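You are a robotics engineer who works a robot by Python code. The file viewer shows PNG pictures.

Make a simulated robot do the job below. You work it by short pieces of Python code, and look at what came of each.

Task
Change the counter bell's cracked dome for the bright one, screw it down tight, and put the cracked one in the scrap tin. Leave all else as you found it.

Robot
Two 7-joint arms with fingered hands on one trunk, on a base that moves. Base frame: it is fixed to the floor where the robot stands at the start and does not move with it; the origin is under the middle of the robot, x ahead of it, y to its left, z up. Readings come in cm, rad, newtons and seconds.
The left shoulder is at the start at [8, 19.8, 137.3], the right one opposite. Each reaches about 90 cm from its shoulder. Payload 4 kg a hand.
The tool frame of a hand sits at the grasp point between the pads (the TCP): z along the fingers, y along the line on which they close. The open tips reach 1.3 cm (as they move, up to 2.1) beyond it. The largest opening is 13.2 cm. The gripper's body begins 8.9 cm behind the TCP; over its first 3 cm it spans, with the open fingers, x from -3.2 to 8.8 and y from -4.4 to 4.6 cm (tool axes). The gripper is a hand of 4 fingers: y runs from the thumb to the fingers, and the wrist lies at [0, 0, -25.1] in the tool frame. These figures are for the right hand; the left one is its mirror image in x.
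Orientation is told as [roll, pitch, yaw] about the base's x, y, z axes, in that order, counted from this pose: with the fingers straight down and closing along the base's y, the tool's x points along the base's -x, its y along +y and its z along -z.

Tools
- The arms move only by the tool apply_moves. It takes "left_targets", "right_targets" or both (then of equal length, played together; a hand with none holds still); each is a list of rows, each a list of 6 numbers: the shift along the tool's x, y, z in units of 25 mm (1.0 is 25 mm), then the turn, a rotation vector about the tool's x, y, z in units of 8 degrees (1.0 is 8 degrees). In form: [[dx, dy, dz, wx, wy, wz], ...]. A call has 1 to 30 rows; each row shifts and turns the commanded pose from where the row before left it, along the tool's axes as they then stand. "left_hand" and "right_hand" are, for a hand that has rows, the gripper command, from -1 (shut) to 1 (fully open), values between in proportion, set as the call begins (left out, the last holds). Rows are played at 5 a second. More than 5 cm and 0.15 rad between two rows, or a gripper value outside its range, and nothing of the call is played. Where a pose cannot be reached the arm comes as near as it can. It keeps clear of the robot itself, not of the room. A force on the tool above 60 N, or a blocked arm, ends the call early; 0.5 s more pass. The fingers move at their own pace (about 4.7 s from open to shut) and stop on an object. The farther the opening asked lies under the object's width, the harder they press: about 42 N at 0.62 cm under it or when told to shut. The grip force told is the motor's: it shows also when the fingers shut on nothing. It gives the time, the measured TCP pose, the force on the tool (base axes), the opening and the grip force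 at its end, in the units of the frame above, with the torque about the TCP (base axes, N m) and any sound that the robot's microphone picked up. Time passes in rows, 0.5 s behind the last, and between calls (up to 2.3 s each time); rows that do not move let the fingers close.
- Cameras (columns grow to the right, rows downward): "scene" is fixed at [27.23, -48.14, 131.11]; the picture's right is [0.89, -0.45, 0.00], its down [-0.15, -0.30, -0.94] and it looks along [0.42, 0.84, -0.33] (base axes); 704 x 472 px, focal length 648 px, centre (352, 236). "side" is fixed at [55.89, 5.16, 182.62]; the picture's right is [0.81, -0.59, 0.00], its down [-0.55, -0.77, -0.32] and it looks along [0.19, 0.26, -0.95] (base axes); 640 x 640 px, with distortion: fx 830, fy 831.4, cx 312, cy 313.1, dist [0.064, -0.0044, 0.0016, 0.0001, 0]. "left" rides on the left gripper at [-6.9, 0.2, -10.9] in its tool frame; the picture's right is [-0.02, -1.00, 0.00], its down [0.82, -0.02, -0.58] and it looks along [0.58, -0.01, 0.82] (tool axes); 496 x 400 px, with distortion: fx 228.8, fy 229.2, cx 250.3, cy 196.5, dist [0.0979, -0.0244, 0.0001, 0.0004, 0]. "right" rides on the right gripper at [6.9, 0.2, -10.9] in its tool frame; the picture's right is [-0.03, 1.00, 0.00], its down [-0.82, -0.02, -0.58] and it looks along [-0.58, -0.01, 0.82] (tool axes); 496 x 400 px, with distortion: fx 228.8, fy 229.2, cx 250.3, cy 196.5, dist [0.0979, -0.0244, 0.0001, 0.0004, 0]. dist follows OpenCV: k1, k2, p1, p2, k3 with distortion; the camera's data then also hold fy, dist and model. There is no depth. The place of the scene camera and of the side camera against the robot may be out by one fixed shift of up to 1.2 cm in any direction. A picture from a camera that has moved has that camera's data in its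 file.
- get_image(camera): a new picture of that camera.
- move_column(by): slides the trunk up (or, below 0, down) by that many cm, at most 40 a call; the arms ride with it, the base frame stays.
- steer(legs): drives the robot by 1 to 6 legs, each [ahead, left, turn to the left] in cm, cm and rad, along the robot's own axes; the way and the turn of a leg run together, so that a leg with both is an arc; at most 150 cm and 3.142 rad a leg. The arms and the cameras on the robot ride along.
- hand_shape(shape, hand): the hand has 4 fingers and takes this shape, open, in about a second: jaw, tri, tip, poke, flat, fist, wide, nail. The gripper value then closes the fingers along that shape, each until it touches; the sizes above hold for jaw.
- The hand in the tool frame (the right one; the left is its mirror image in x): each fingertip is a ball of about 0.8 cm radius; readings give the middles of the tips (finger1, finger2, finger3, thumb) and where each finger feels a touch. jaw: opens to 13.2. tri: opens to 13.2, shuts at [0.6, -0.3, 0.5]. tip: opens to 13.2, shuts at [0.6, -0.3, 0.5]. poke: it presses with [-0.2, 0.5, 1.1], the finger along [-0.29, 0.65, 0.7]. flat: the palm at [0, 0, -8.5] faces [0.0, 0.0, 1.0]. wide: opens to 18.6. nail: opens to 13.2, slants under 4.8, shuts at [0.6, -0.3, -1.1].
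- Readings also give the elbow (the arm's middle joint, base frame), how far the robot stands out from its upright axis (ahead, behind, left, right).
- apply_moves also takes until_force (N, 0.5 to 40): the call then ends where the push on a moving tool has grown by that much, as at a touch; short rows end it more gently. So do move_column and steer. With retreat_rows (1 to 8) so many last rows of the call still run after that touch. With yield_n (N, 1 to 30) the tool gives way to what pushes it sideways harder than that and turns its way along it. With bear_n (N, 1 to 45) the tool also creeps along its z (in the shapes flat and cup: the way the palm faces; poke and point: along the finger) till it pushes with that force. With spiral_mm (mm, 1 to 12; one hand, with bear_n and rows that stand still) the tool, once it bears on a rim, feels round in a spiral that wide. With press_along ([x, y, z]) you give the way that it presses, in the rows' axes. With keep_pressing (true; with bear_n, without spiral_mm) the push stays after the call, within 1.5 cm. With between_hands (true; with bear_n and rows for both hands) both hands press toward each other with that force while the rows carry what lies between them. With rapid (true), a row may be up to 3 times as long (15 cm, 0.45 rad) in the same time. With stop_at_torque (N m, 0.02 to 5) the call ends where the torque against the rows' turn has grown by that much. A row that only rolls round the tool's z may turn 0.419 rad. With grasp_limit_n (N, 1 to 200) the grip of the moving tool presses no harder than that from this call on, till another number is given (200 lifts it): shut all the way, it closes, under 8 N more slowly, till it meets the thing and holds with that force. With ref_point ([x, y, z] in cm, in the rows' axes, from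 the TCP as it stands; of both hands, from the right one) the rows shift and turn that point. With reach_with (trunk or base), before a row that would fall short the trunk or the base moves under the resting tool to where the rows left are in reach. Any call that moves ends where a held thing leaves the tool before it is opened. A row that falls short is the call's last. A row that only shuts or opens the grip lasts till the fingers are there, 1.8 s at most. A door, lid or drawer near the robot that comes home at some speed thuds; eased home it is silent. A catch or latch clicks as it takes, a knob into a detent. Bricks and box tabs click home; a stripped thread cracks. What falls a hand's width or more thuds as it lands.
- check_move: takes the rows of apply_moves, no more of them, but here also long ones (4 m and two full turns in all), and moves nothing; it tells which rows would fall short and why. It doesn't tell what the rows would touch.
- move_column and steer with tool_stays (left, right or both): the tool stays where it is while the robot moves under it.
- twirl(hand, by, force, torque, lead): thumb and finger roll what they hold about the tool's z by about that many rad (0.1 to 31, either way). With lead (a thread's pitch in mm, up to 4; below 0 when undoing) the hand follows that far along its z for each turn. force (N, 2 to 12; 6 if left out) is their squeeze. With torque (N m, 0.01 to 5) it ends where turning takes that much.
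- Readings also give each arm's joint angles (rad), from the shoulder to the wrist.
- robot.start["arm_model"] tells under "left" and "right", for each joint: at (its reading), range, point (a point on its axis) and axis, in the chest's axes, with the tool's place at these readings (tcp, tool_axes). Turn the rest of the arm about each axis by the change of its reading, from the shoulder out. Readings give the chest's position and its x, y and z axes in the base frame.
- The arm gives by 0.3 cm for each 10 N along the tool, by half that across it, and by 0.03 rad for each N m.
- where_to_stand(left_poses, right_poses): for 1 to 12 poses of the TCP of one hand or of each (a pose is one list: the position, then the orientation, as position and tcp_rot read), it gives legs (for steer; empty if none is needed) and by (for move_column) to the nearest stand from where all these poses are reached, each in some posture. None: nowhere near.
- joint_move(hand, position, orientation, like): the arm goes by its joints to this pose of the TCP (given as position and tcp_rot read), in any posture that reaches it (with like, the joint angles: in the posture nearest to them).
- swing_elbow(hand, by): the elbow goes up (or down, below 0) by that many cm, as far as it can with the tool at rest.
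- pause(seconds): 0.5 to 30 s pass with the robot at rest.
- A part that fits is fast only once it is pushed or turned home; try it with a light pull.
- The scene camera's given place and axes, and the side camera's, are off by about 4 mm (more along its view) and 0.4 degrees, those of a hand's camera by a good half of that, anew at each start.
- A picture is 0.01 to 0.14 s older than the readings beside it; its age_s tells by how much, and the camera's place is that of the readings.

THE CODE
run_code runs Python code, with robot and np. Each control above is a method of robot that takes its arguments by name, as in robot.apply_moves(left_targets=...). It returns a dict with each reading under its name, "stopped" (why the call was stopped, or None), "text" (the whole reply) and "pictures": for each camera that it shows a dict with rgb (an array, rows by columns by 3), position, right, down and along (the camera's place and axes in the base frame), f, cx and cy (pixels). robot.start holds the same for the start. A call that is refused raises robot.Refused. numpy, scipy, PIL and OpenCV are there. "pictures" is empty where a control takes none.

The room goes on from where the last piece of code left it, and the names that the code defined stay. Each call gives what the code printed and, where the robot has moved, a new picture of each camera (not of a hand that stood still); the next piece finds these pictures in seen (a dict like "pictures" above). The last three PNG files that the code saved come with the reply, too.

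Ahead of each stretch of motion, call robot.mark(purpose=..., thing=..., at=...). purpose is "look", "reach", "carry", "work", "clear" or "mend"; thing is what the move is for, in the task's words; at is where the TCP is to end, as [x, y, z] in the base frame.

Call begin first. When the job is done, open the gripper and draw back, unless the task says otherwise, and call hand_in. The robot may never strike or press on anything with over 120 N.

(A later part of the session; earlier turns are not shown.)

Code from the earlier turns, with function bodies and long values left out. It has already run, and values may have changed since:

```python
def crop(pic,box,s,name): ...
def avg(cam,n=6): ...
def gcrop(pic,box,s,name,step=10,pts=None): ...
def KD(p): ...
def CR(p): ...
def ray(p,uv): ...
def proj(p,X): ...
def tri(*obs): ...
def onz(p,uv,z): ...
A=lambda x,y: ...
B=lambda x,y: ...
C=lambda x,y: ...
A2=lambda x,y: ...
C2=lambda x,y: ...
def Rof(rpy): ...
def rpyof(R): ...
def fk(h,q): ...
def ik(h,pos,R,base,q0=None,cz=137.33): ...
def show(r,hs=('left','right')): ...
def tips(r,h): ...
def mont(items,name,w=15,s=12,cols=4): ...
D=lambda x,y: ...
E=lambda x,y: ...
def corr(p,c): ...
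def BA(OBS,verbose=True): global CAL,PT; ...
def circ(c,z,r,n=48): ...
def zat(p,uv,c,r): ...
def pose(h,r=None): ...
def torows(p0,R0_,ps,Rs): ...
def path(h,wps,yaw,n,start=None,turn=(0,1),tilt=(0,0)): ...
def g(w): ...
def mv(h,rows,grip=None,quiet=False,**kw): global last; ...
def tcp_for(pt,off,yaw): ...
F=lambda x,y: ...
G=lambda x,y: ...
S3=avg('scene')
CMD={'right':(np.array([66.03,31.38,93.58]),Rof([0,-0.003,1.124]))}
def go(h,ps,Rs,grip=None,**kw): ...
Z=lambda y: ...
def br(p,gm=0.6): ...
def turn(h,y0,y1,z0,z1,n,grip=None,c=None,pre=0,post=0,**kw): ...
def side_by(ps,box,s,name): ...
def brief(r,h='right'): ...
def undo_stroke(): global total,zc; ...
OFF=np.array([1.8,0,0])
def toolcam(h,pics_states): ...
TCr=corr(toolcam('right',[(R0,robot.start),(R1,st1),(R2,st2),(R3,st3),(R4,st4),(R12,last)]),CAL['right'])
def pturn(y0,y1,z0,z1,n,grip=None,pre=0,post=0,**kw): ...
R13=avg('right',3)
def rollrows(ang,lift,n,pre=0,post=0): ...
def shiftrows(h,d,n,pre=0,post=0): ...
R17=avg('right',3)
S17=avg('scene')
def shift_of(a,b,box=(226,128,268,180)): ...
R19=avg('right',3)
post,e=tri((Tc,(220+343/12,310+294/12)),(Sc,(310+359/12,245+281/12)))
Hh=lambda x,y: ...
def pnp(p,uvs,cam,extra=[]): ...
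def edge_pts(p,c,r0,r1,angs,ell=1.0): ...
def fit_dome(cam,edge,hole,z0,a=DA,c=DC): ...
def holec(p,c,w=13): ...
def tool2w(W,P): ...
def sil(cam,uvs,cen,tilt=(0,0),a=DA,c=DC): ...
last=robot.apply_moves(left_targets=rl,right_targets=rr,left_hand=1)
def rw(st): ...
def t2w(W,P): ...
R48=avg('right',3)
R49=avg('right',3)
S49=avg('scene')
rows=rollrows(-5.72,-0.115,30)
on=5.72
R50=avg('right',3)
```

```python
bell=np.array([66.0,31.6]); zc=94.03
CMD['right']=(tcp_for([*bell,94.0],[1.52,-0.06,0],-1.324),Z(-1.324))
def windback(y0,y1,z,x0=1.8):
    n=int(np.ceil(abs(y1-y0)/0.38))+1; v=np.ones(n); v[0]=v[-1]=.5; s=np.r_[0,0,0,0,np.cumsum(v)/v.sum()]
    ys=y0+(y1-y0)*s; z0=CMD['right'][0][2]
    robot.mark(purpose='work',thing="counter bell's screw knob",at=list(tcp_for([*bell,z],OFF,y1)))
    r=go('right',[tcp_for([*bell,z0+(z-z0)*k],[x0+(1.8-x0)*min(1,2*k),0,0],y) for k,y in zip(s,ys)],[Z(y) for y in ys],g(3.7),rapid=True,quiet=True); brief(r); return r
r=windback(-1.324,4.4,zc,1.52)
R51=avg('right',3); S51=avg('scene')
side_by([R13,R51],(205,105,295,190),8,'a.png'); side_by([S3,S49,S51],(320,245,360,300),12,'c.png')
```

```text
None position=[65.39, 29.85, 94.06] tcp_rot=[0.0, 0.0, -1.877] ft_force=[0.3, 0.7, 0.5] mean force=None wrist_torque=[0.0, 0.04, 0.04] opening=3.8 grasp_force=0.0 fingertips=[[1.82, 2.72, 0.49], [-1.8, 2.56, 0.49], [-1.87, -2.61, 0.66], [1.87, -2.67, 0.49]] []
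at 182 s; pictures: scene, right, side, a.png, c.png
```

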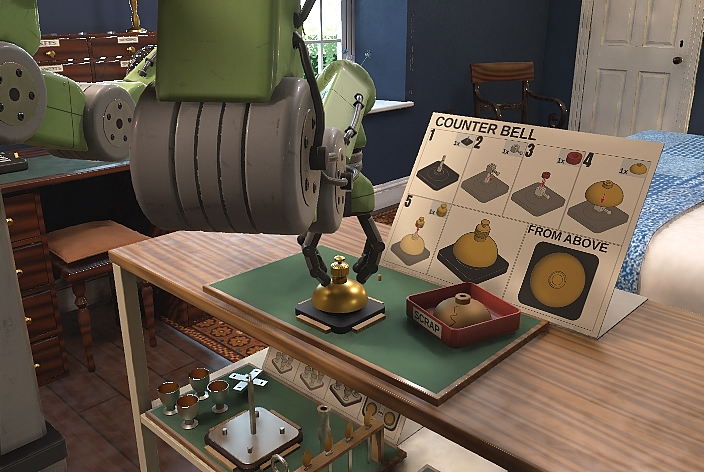

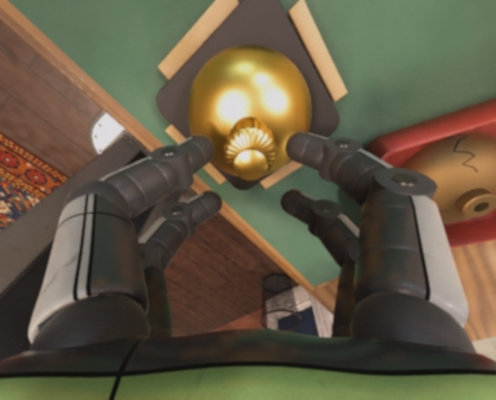

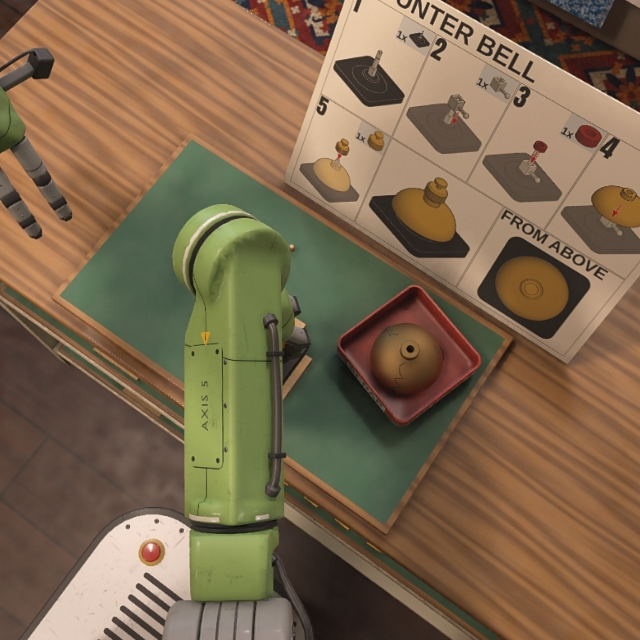

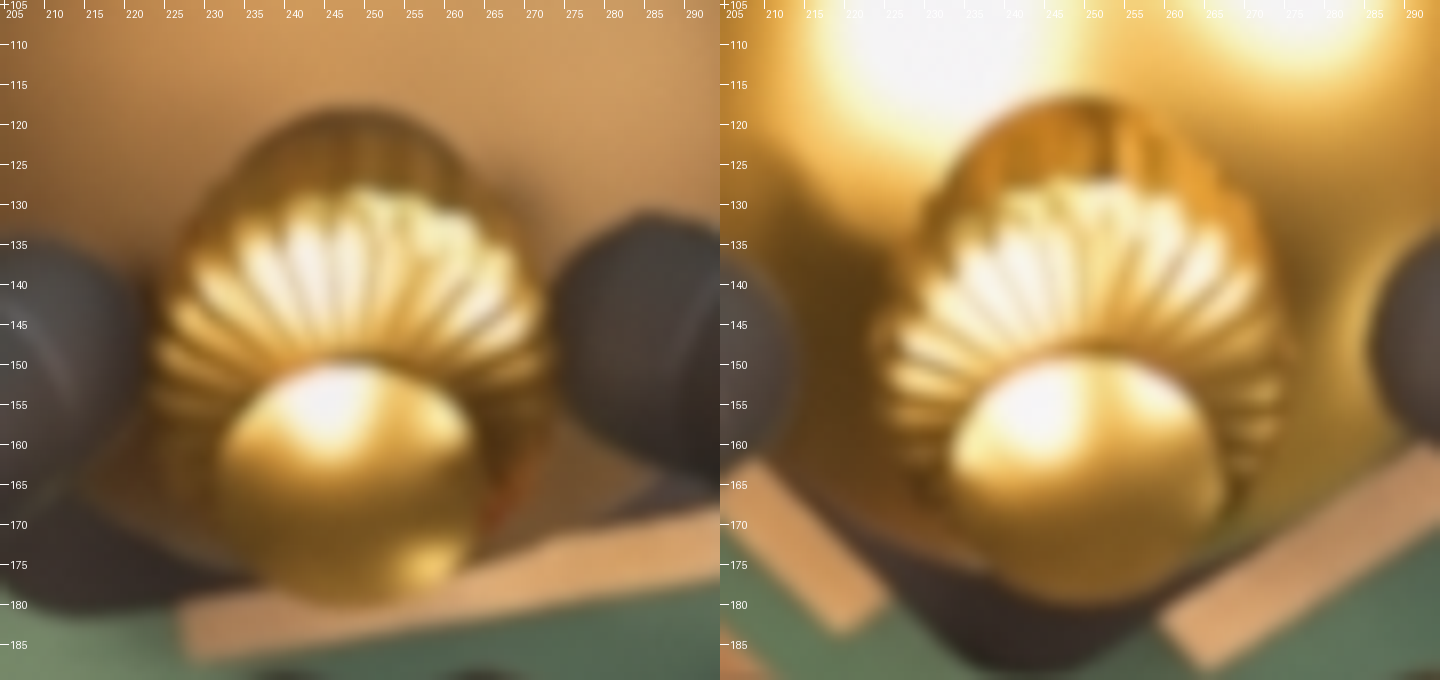

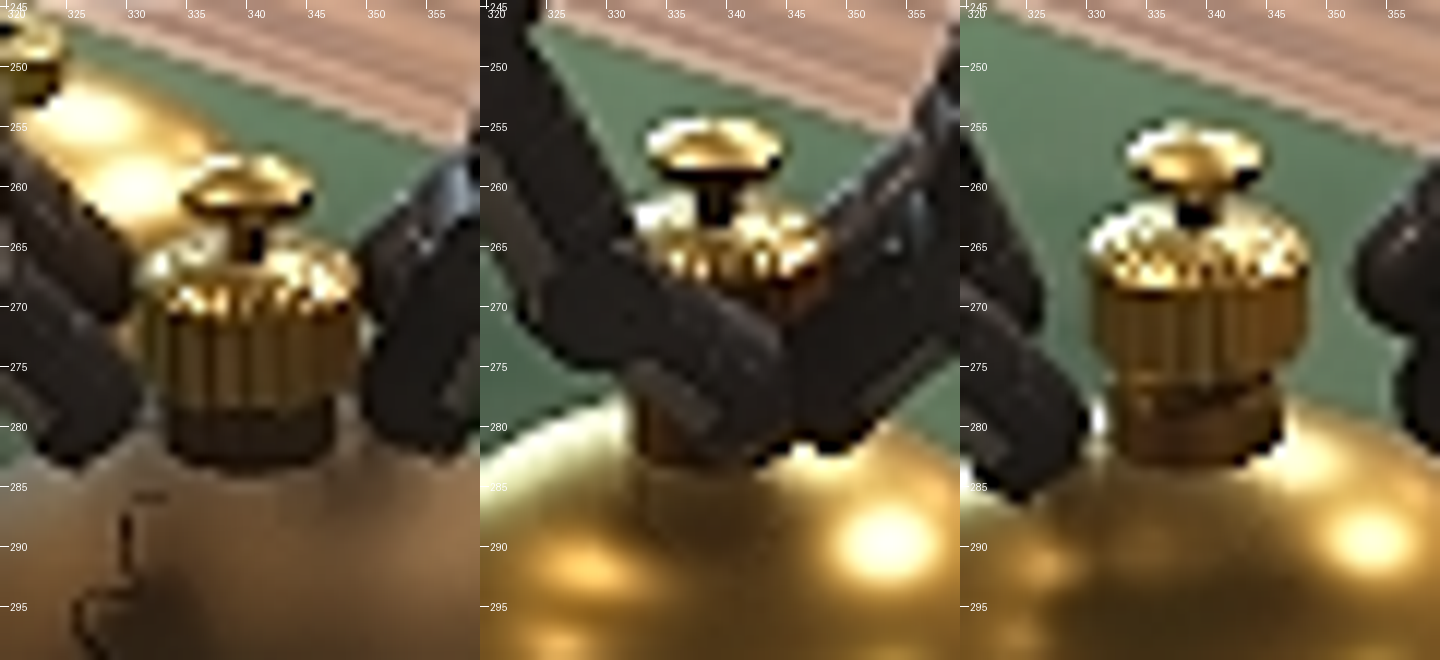

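```python
CMD['right']=(tcp_for([*bell,zc],[1.82,0.1,0],4.4),Z(4.4))
def do_stroke(y1=-1.1,tq=0.15):
    global zc,on
    dz=(4.4-y1)/2/np.pi*0.125
    robot.mark(purpose='work',thing="counter bell's screw knob",at=list(tcp_for([*bell,zc-dz],OFF,y1)))
    r=pturn(4.4,y1,zc,zc-dz,int(np.ceil((4.4-y1)/0.225))+1,-1,pre=4,rapid=True,stop_at_torque=tq,grasp_limit_n=14,quiet=True); brief(r)
    if r['stopped'] is None: zc-=dz; on+=4.4-y1
    return r
r=do_stroke(); assert r['stopped'] is None
r=windback(-1.1,4.4,zc); R52=avg('right',3); S52=avg('scene'); sh,cc_=shift_of(R51,R52,(228,125,272,180)); print(sh,cc_)
assert r['stopped'] is None and np.linalg.norm(sh-[-1.9,0])<2.5
r=do_stroke(); assert r['stopped'] is None
r=windback(-1.1,4.4,zc); R53=avg('right',3); S53=avg('scene'); print(shift_of(R51,R53,(228,125,272,180)),on/2/np.pi)
side_by([R52,R53],(205,105,295,190),8,'a.png'); side_by([S3,S52,S53],(320,245,360,300),12,'c.png')
```

```text
None position=[66.82, 30.09, 94.09] tcp_rot=[0.002, -0.005, -1.099] ft_force=[-0.7, 0.6, -0.4] mean force=None wrist_torque=[-0.09, -0.05, 0.0] opening=1.34 grasp_force=14.1 fingertips=[[1.83, 1.69, 0.49], [-1.83, 0.67, 0.36], [-1.79, -0.34, 0.35], [1.81, -1.76, 0.59]] [('right_touch', [[1.89, 1.2, 0.54], None, None, [1.77, -1.26, 0.53]])]
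None position=[65.3, 29.96, 93.85] tcp_rot=[0.002, -0.003, -1.882] ft_force=[-0.1, 0.0, -0.1] mean force=None wrist_torque=[-0.02, 0.02, -0.01] opening=3.6 grasp_force=0.1 fingertips=[[1.79, 2.58, 0.49], [-1.73, 2.65, 0.54], [-1.75, -2.62, 0.46], [1.77, -2.65, 0.73]] []
[0.299 0.209] 0.972
None position=[66.67, 30.21, 93.85] tcp_rot=[-0.001, -0.005, -1.1] ft_force=[0.6, 0.4, 0.0] mean force=None wrist_torque=[-0.05, -0.08, 0.06] opening=1.3 grasp_force=14.2 fingertips=[[1.82, 1.77, 0.57], [-1.86, 0.46, 0.42], [-1.76, -0.66, 0.4], [1.74, -1.73, 0.47]] [('right_touch', [[1.71, 1.3, 0.47], None, None, [1.67, -1.21, 0.48]])]
None position=[65.12, 29.85, 94.08] tcp_rot=[0.0, 0.0, -1.886] ft_force=[-0.8, 0.8, 0.4] mean force=None wrist_torque=[0.0, -0.04, -0.01] opening=3.68 grasp_force=0.0 fingertips=[[1.79, 2.58, 0.57], [-1.75, 2.57, 0.51], [-1.85, -2.61, 0.46], [1.83, -2.59, 0.5]] []
(array([ 2.542, -2.702]), 0.978) 2.66107064849649
at 208 s; pictures: scene, side, a.png, c.png
```

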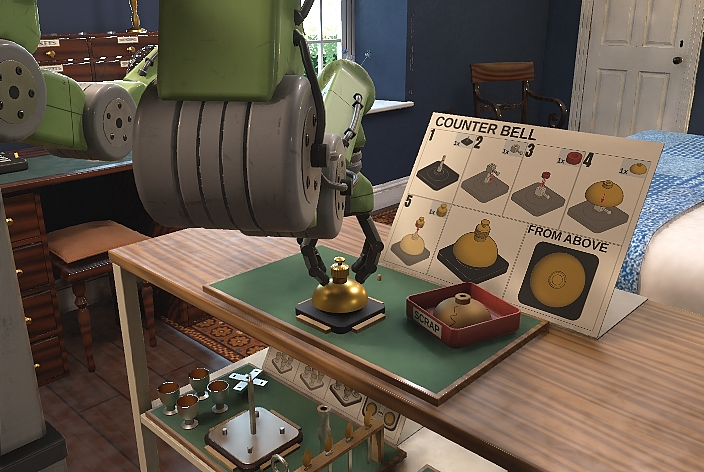

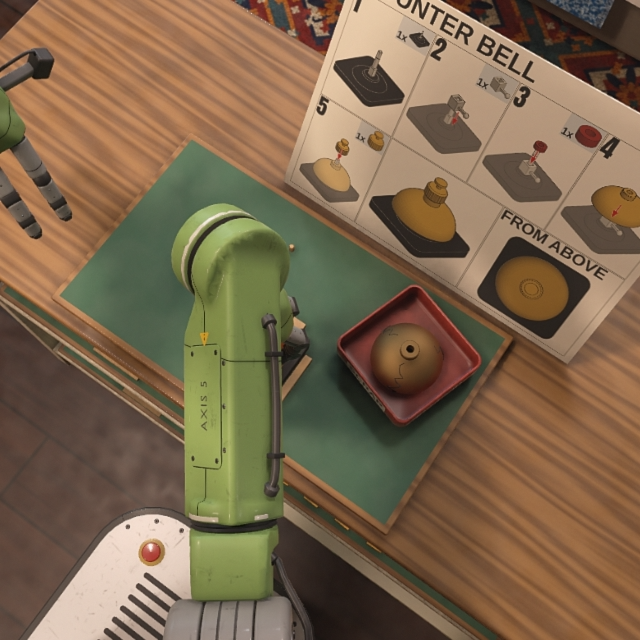

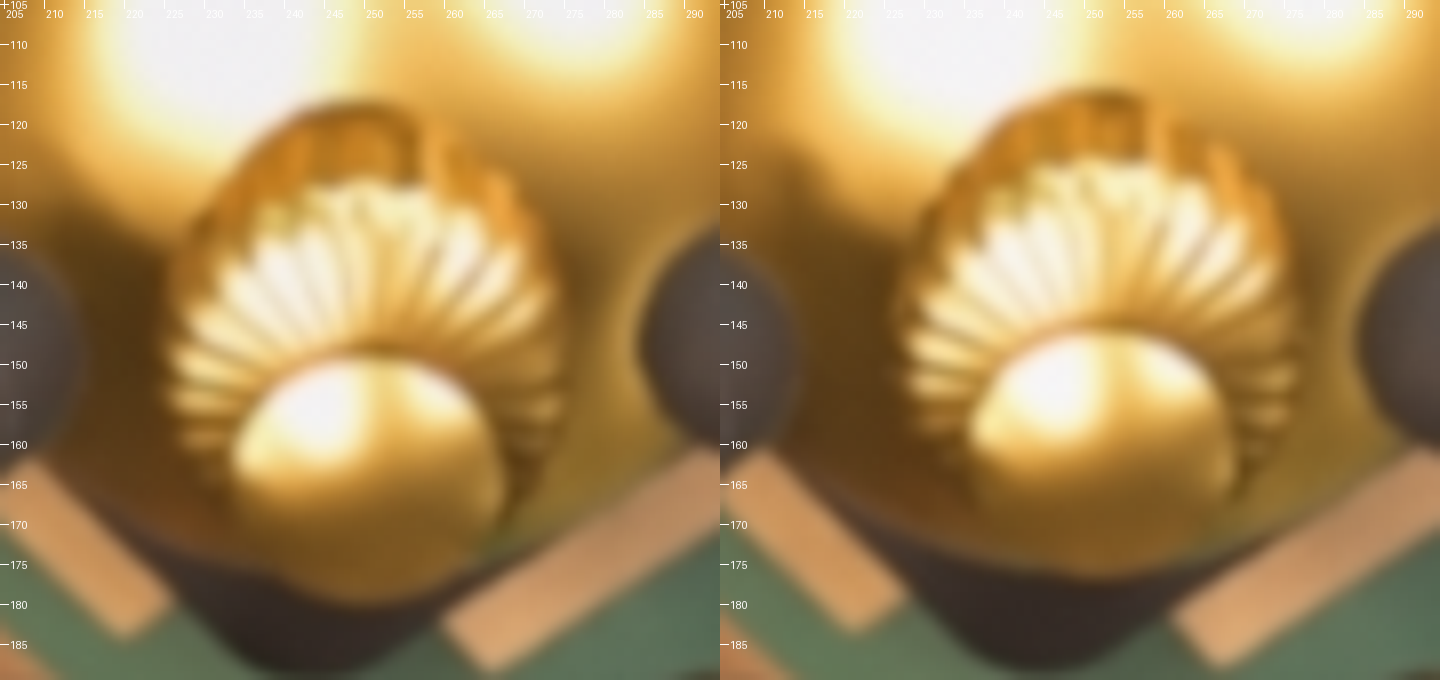

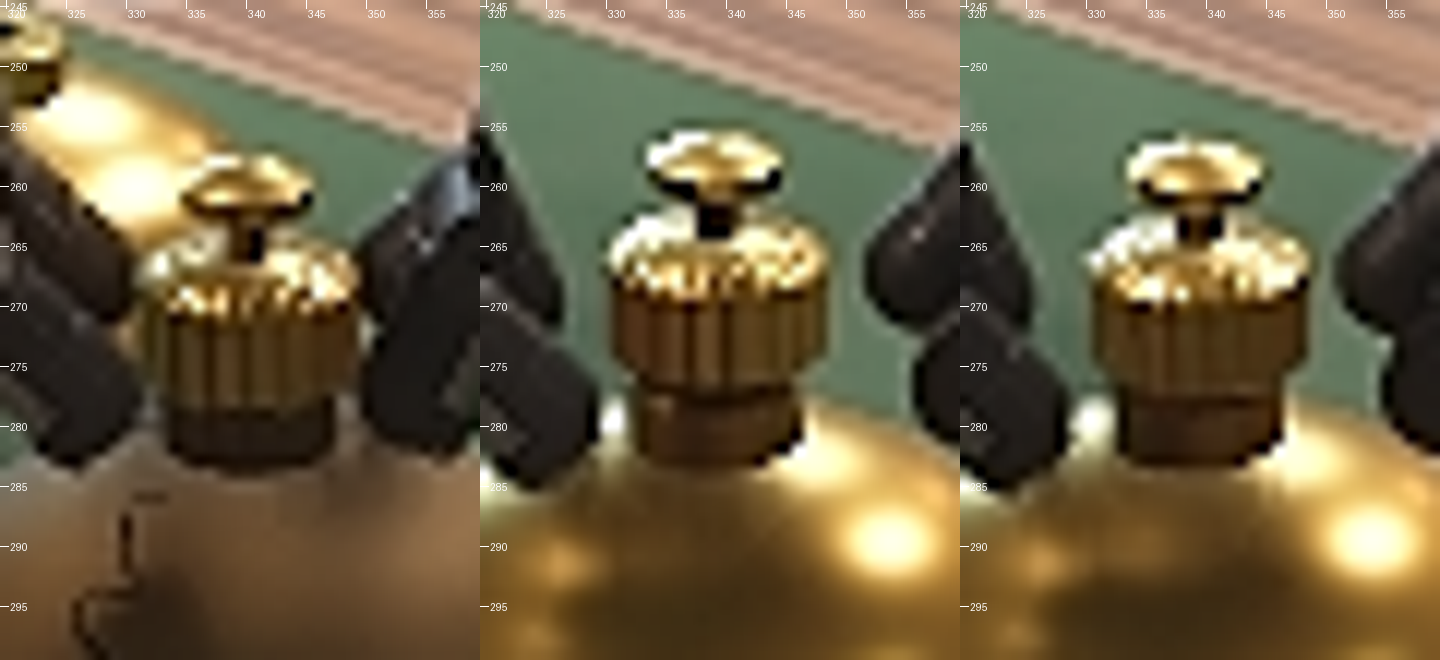

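```python
CMD['right']=(tcp_for([*bell,94.0],[1.86,0.21,0],4.4),Z(4.4)); zc=93.82
r=do_stroke(); print(r['text'][-300:] if r['stopped'] else '')
if r['stopped'] is None:
    r=windback(-1.1,4.4,zc)
R54=avg('right',3); S54=avg('scene'); print(on/2/np.pi)
side_by([R51,R54],(205,105,295,190),8,'a.png'); side_by([S3,S53,S54],(320,245,360,300),12,'c.png')
print(shift_of(R51,R54,(228,125,272,180)))
```

```text
None position=[66.79, 30.07, 93.94] tcp_rot=[0.003, 0.002, -1.109] ft_force=[0.5, 5.7, -0.1] mean force=None wrist_torque=[-0.03, -0.01, -0.02] opening=1.55 grasp_force=14.3 fingertips=[[1.84, 1.67, 0.47], [-1.79, 0.48, 0.37], [-1.77, -0.5, 0.44], [1.81, -1.78, 0.44]] [('right_touch', [[1.74, 1.2, 0.54], None, None, [1.64, -1.37, 0.34]])]

None position=[65.45, 29.94, 93.83] tcp_rot=[0.001, 0.0, -1.886] ft_force=[-0.2, 0.4, 0.1] mean force=None wrist_torque=[0.01, -0.01, 0.01] opening=3.6 grasp_force=0.0 fingertips=[[1.8, 2.74, 0.5], [-1.8, 2.6, 0.48], [-1.79, -2.64, 0.48], [1.83, -2.58, 0.62]] []
3.5364228355019143
(array([0.981, 0.882]), 0.968)
at 221 s; pictures: scene, side, a.png, c.png
```

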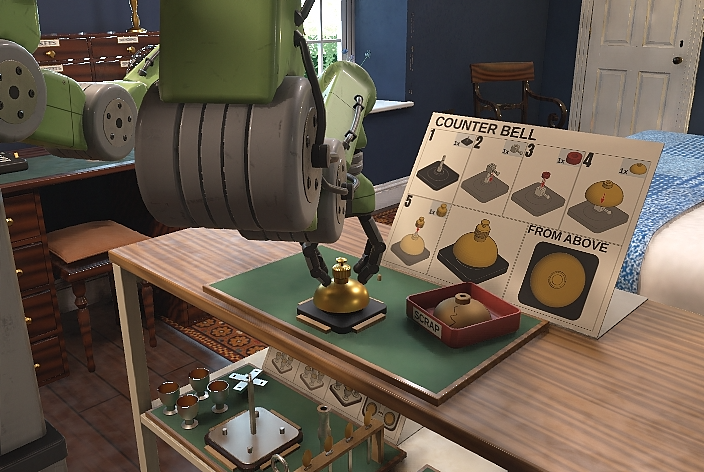

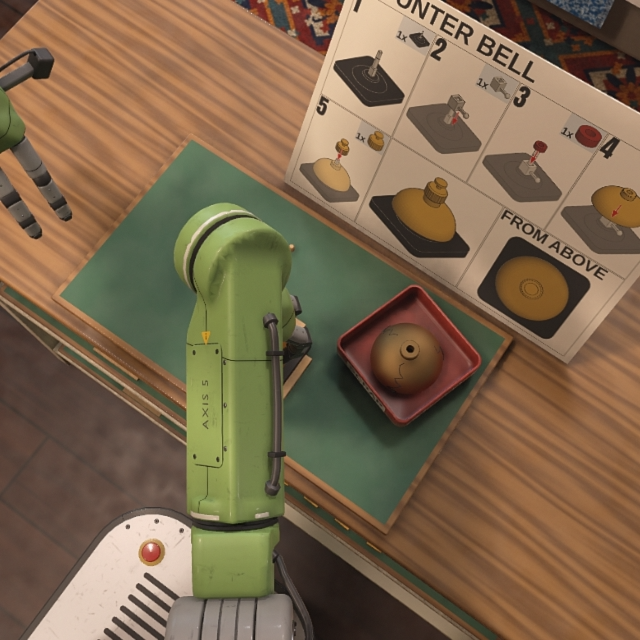

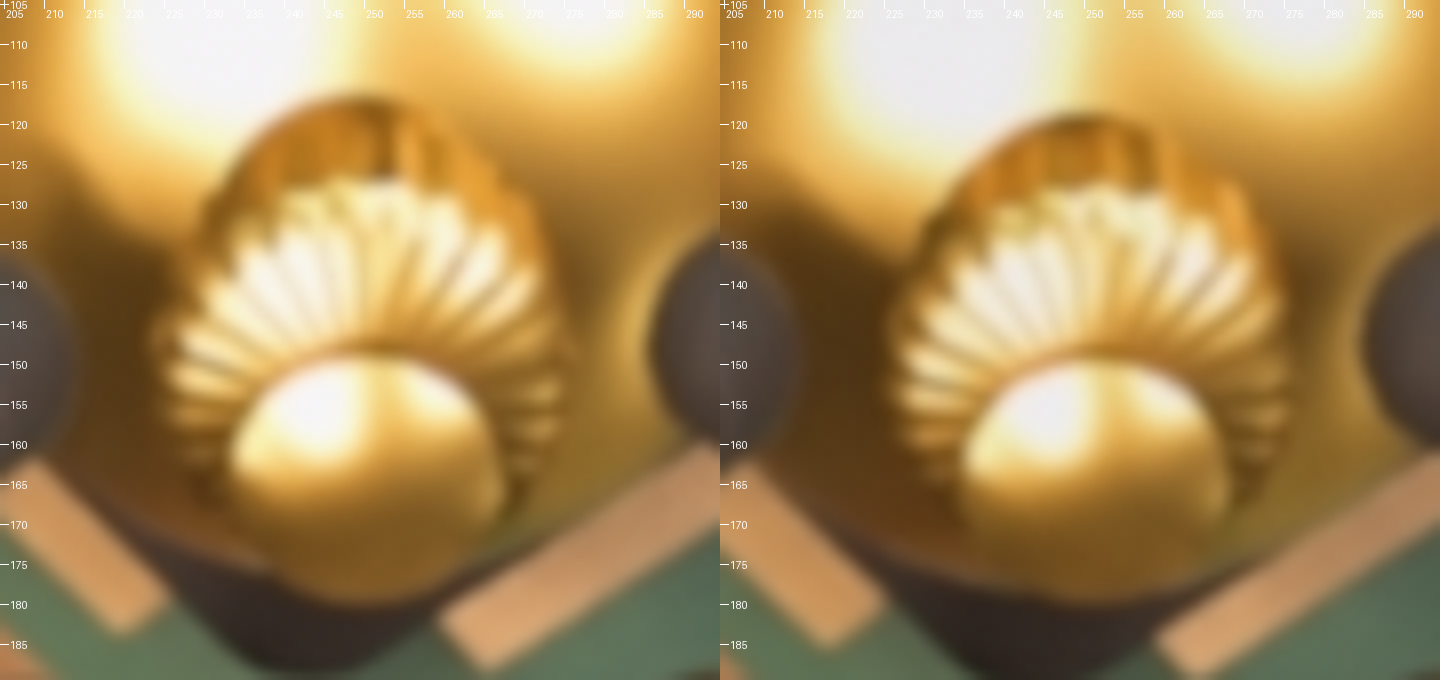

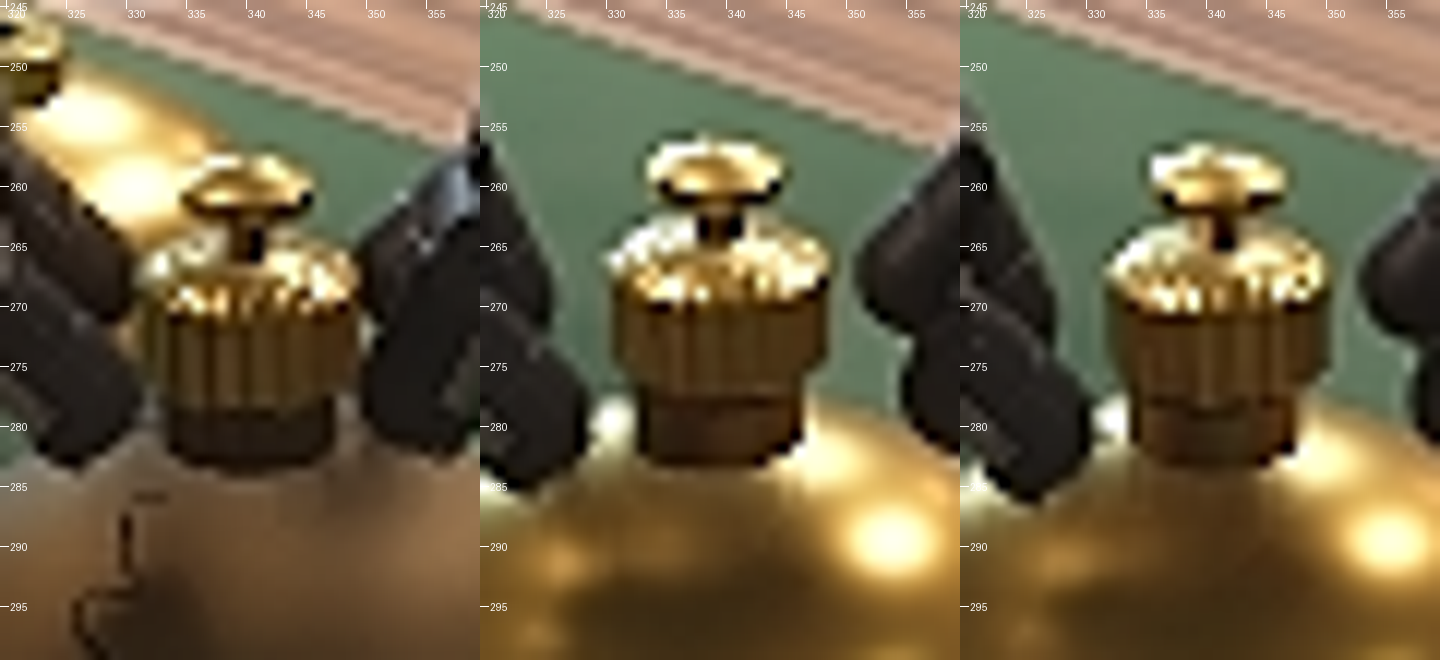

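```python
CMD['right']=(tcp_for([*bell,93.8],[1.81,0.05,0],4.4),Z(4.4)); zc=93.75
robot.mark(purpose='work',thing="counter bell's screw knob",at=list(tcp_for([*bell,93.68],OFF,0.8)))
r=pturn(4.4,-0.3,zc,zc-0.094,26,-1,pre=4,rapid=True,stop_at_torque=0.12,grasp_limit_n=20); st55=last
R55=avg('right',3); S55=avg('scene')
side_by([R54,R55],(205,105,295,190),8,'a.png'); side_by([S3,S54,S55],(320,245,360,300),12,'c.png')
```

```text
stopped: stopped in row 30 (right hand): the torque grew by the amount asked; the commanded pose is now the measured one
time_s: 230.5
right_position: [67.66, 31.16, 93.67]
right_tcp_rot: [-0.002, -0.001, -0.303]
right_ft_force: [-1.8, -2.1, -0.3]
right_wrist_torque: [-0.06, 0.02, 0.04]
right_opening: 1.2
right_grasp_force: 20.1
right_shape: tip
right_fingertips: [[1.78, 1.83, 0.51], [-1.83, 0.45, 0.56], [-1.9, -0.58, 0.57], [1.83, -1.86, 0.48]]
right_touch: [[1.85, 1.32, 0.51], -, -, [1.83, -1.31, 0.51]]
right_joint angles: [-0.599, 0.183, 0.368, 1.478, 1.95, 2.747, 1.627]
right joints allow a turn about the tool's z of: [1.396, -5.061]
trunk travel left (down, up): [-78.5, 5.5]
robot x, y, heading: [27.56, 11.56, 0.349]
chest position: [27.68, 11.62, 137.67]
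stopped in row 30 (right hand): the torque grew by the amount asked; the commanded pose is now the measured one
at 230 s; pictures: scene, right, side, a.png, c.png
```

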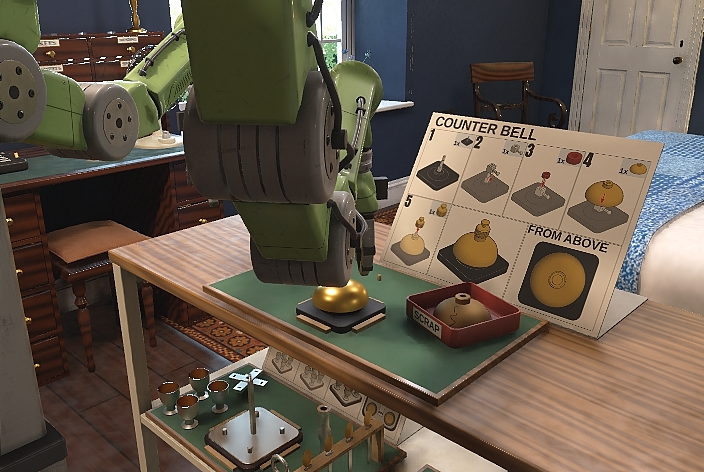

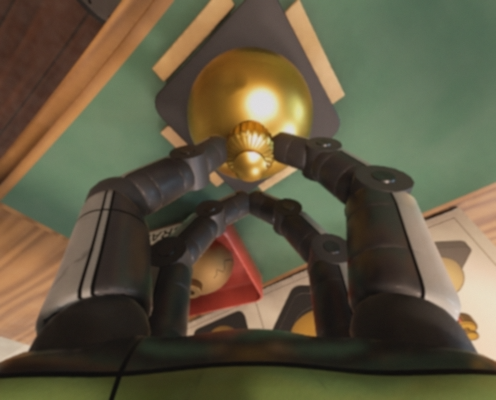

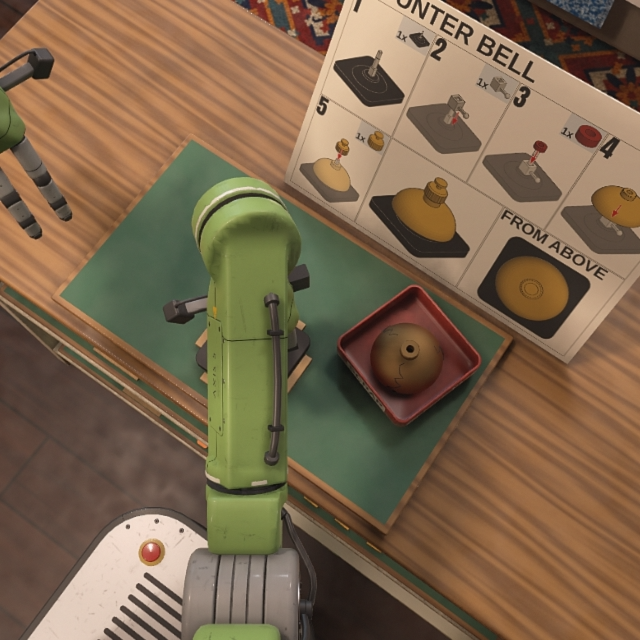

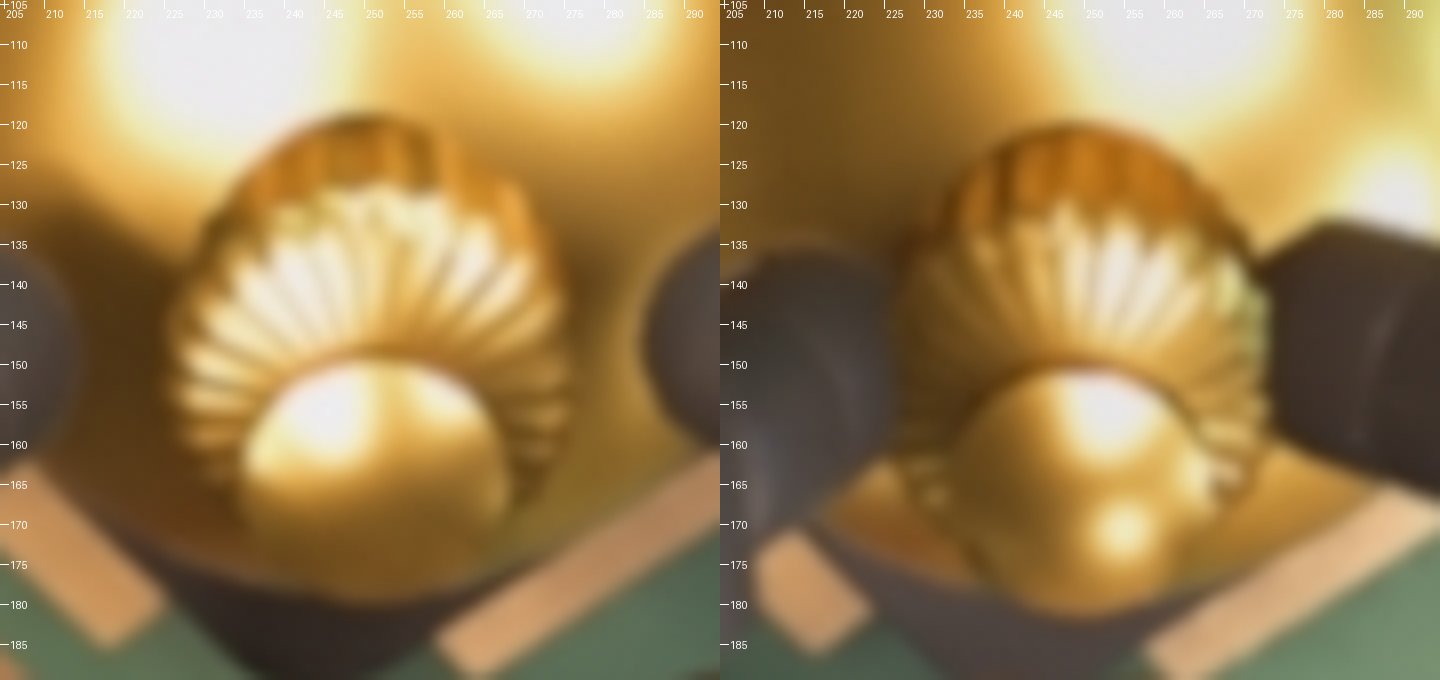

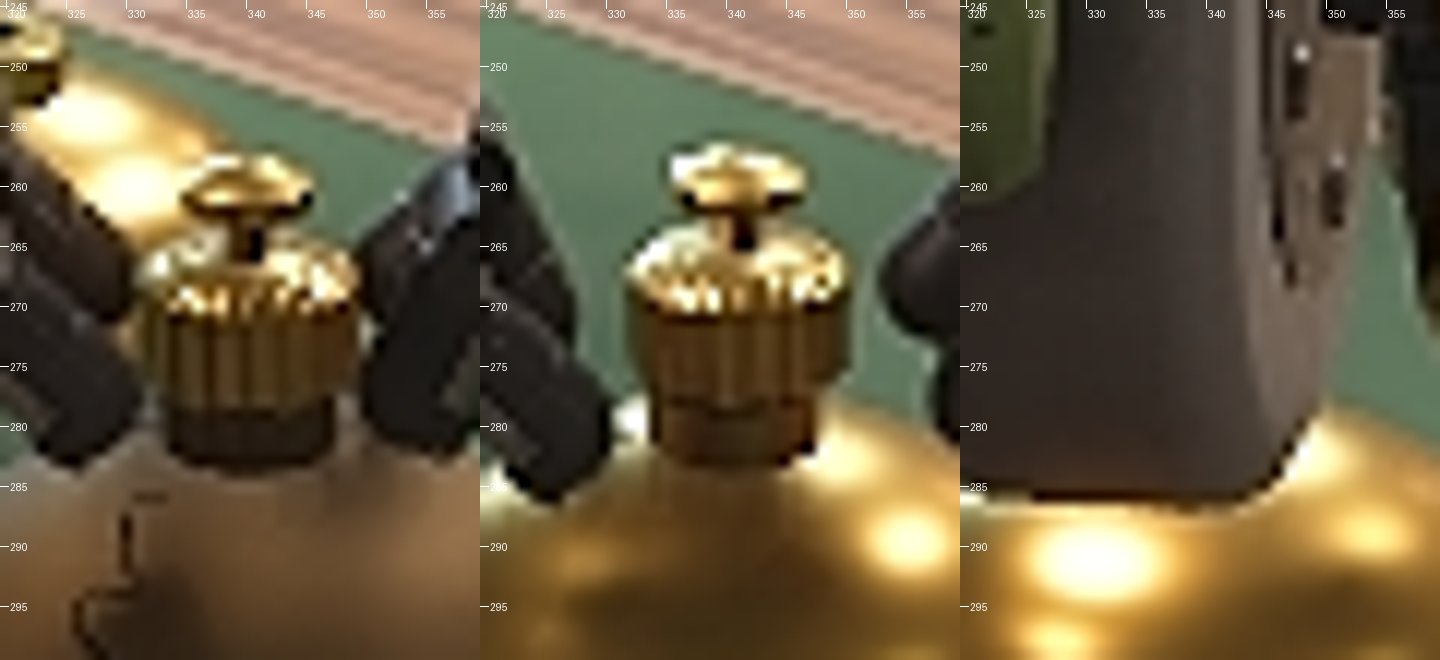

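```python
robot.mark(purpose='work',thing="counter bell's screw knob",at=list(tcp_for([*bell,93.66],OFF,-1.05)))
r=mv('right',rollrows(-0.75,-0.01,14),ref_point=[1.8,0.0,0.5],stop_at_torque=0.2)
print(r['text'])
```

```text
stopped: None
time_s: 234.5
right_position: [66.96, 30.12, 93.68]
right_tcp_rot: [0.001, -0.002, -1.047]
right_ft_force: [-0.6, 0.1, -0.5]
right_wrist_torque: [-0.01, 0.0, 0.19]
right_opening: 1.27
right_grasp_force: 20.1
right_shape: tip
right_fingertips: [[1.78, 1.83, 0.51], [-1.83, 0.45, 0.56], [-1.9, -0.58, 0.57], [1.76, -1.69, 0.5]]
right_touch: [[1.8, 1.29, 0.49], -, -, [1.85, -1.24, 0.5]]
right_joint angles: [-0.597, 0.19, 0.271, 1.597, 1.861, 2.843, 2.283]
right joints allow a turn about the tool's z of: [0.698, -5.934]
trunk travel left (down, up): [-78.5, 5.5]
robot x, y, heading: [27.55, 11.56, 0.349]
chest position: [27.74, 11.74, 137.79]
time_s: 234.5
left_position: [54.96, 60.08, 100.45]
left_tcp_rot: [-0.002, 0.003, -0.005]
left_ft_force: [0.1, -0.3, -0.1]
left_wrist_torque: [-0.01, -0.01, 0.03]
left_opening: 13.18
left_grasp_force: 0.1
left_shape: tip
left_fingertips: [[-1.78, 7.38, 0.54], [1.75, 7.35, 0.47], [1.77, -7.37, 0.46], [-1.81, -7.34, 0.51]]
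left_joint angles: [0.452, -0.473, 1.487, 0.962, 1.07, -2.608, 1.84]
left_elbow: [34.32, 38.88, 116.94]
right_position: [66.96, 30.12, 93.68]
right_tcp_rot: [0.001, -0.002, -1.047]
right_ft_force: [-0.6, 0.1, -0.5]
right_wrist_torque: [-0.01, 0.0, 0.19]
right_opening: 1.27
right_grasp_force: 20.1
right_shape: tip
right_fingertips: [[1.78, 1.83, 0.51], [-1.83, 0.45, 0.56], [-1.9, -0.58, 0.57], [1.76, -1.69, 0.5]]
right_touch: [[1.8, 1.29, 0.49], -, -, [1.85, -1.24, 0.5]]
right_joint angles: [-0.597, 0.19, 0.271, 1.597, 1.861, 2.843, 2.283]
right_elbow: [49.83, 6.85, 107.84]
right joints allow a turn about the tool's z of: [0.698, -5.934]
trunk travel left (down, up): [-78.5, 5.5]
robot x, y, heading: [27.55, 11.56, 0.349]
stands out: [51.7, 27.5, 45.2, 29.0]
chest position: [27.74, 11.74, 137.79]
chest axes: [[0.9409, 0.3386, -0.0018], [-0.3386, 0.9409, -0.0013], [0.0013, 0.0018, 1.0]]
at 234 s; pictures: scene, right, side
```

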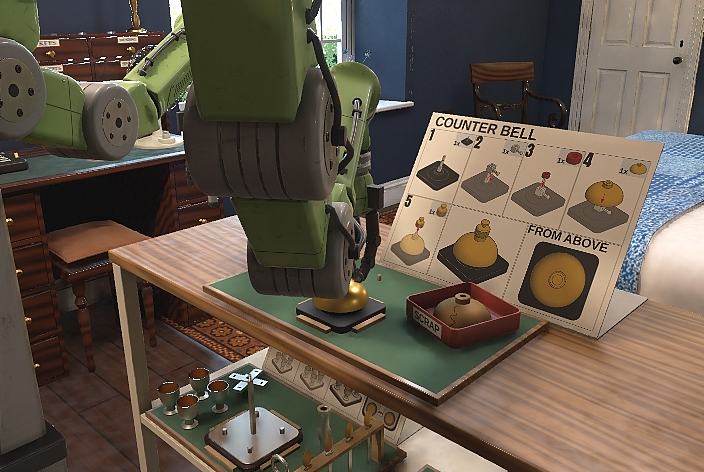

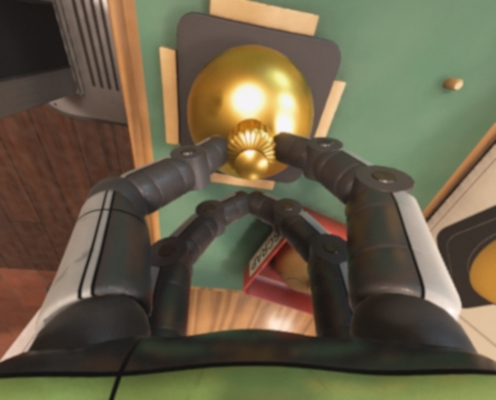

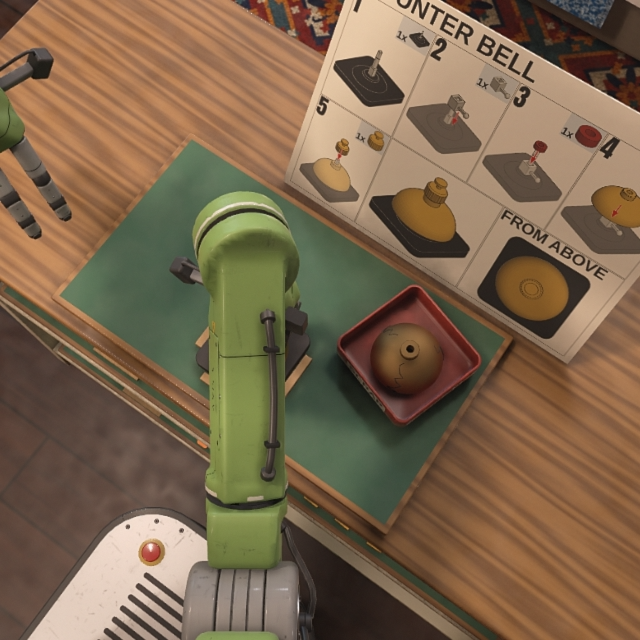

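```python
R9=avg('right',6); D9=avg('side',6)
gcrop(R9,(140,0,360,210),4,'a.png')
gcrop(D9,(170,290,340,420),5,'b.png')
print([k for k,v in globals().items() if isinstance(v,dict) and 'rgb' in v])
```

```text
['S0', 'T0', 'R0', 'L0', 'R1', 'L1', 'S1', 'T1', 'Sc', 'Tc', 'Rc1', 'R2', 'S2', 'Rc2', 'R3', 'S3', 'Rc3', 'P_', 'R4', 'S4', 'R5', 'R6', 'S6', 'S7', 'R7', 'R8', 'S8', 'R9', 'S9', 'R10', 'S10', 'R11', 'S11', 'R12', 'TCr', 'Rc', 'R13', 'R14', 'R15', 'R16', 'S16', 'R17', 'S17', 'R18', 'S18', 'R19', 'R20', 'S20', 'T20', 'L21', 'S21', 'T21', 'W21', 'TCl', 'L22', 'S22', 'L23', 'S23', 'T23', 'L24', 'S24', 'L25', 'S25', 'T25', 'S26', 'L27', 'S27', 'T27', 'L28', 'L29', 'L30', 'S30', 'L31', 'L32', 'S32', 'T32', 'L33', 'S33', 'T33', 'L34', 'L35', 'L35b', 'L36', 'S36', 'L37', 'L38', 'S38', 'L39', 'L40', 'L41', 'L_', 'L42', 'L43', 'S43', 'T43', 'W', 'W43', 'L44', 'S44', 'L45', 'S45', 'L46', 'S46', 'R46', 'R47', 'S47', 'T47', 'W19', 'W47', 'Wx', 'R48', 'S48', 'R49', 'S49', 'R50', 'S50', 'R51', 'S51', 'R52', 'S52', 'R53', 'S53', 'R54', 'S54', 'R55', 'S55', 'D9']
at 234 s; pictures: a.png, b.png
```

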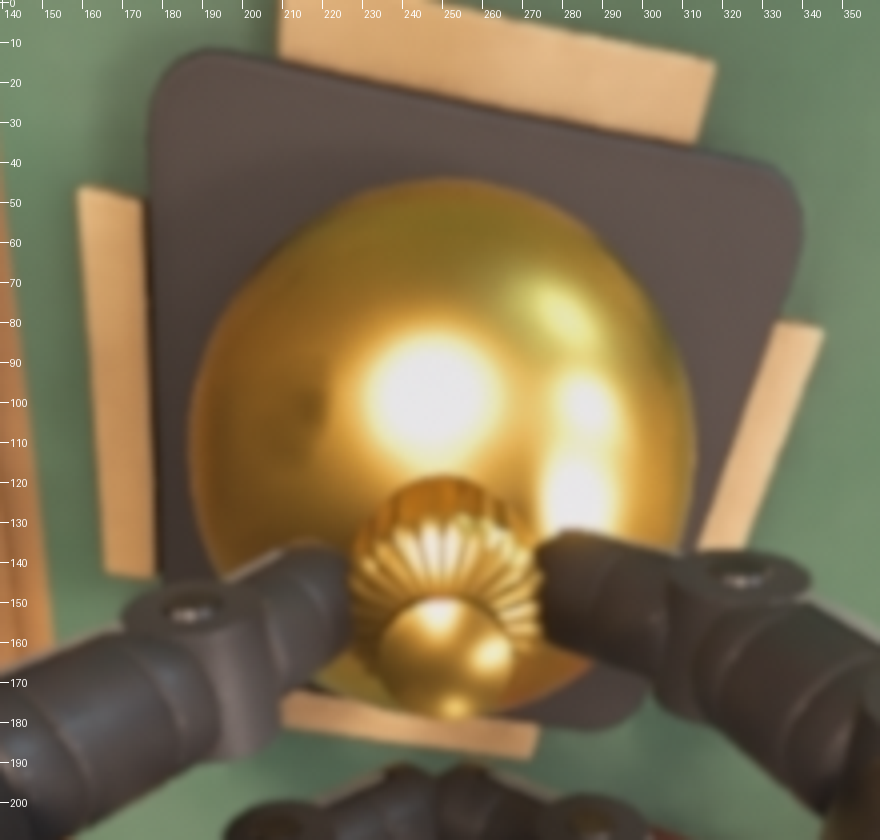

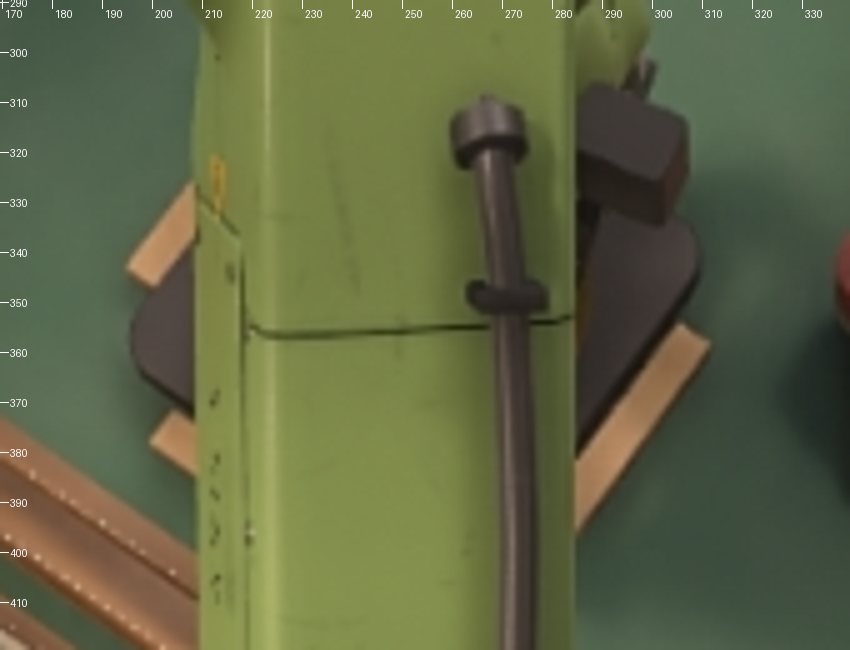

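```python
robot.mark(purpose='work',thing="counter bell's screw knob",at=list(tcp_for([*bell,93.66],OFF,-1.22)))
r=mv('right',rollrows(-0.17,0,5,post=2),ref_point=[1.8,0.0,0.5],stop_at_torque=0.08)
R9b=avg('right',6)
side_by([R9,R9b],(205,100,295,190),6,'a.png')
```

```text
stopped: stopped in row 6 (right hand): the torque grew by the amount asked; the commanded pose is now the measured one
time_s: 236.3
right_position: [66.67, 30.04, 93.69]
right_tcp_rot: [0.003, -0.004, -1.21]
right_ft_force: [-1.3, -2.1, 0.0]
right_wrist_torque: [0.0, 0.0, 0.28]
right_opening: 1.27
right_grasp_force: 19.8
right_shape: tip
right_fingertips: [[1.78, 1.83, 0.51], [-1.83, 0.45, 0.56], [-1.9, -0.58, 0.57], [1.68, -1.73, 0.48]]
right_touch: [[1.83, 1.34, 0.45], -, -, [1.75, -1.35, 0.54]]
right_joint angles: [-0.602, 0.192, 0.246, 1.614, 1.878, 2.822, 2.466]
right joints allow a turn about the tool's z of: [0.524, -5.934]
trunk travel left (down, up): [-79.1, 4.9]
robot x, y, heading: [27.55, 11.55, 0.349]
chest position: [27.73, 11.6, 138.14]
stopped in row 6 (right hand): the torque grew by the amount asked; the commanded pose is now the measured one
at 236 s; pictures: scene, right, side, a.png
```

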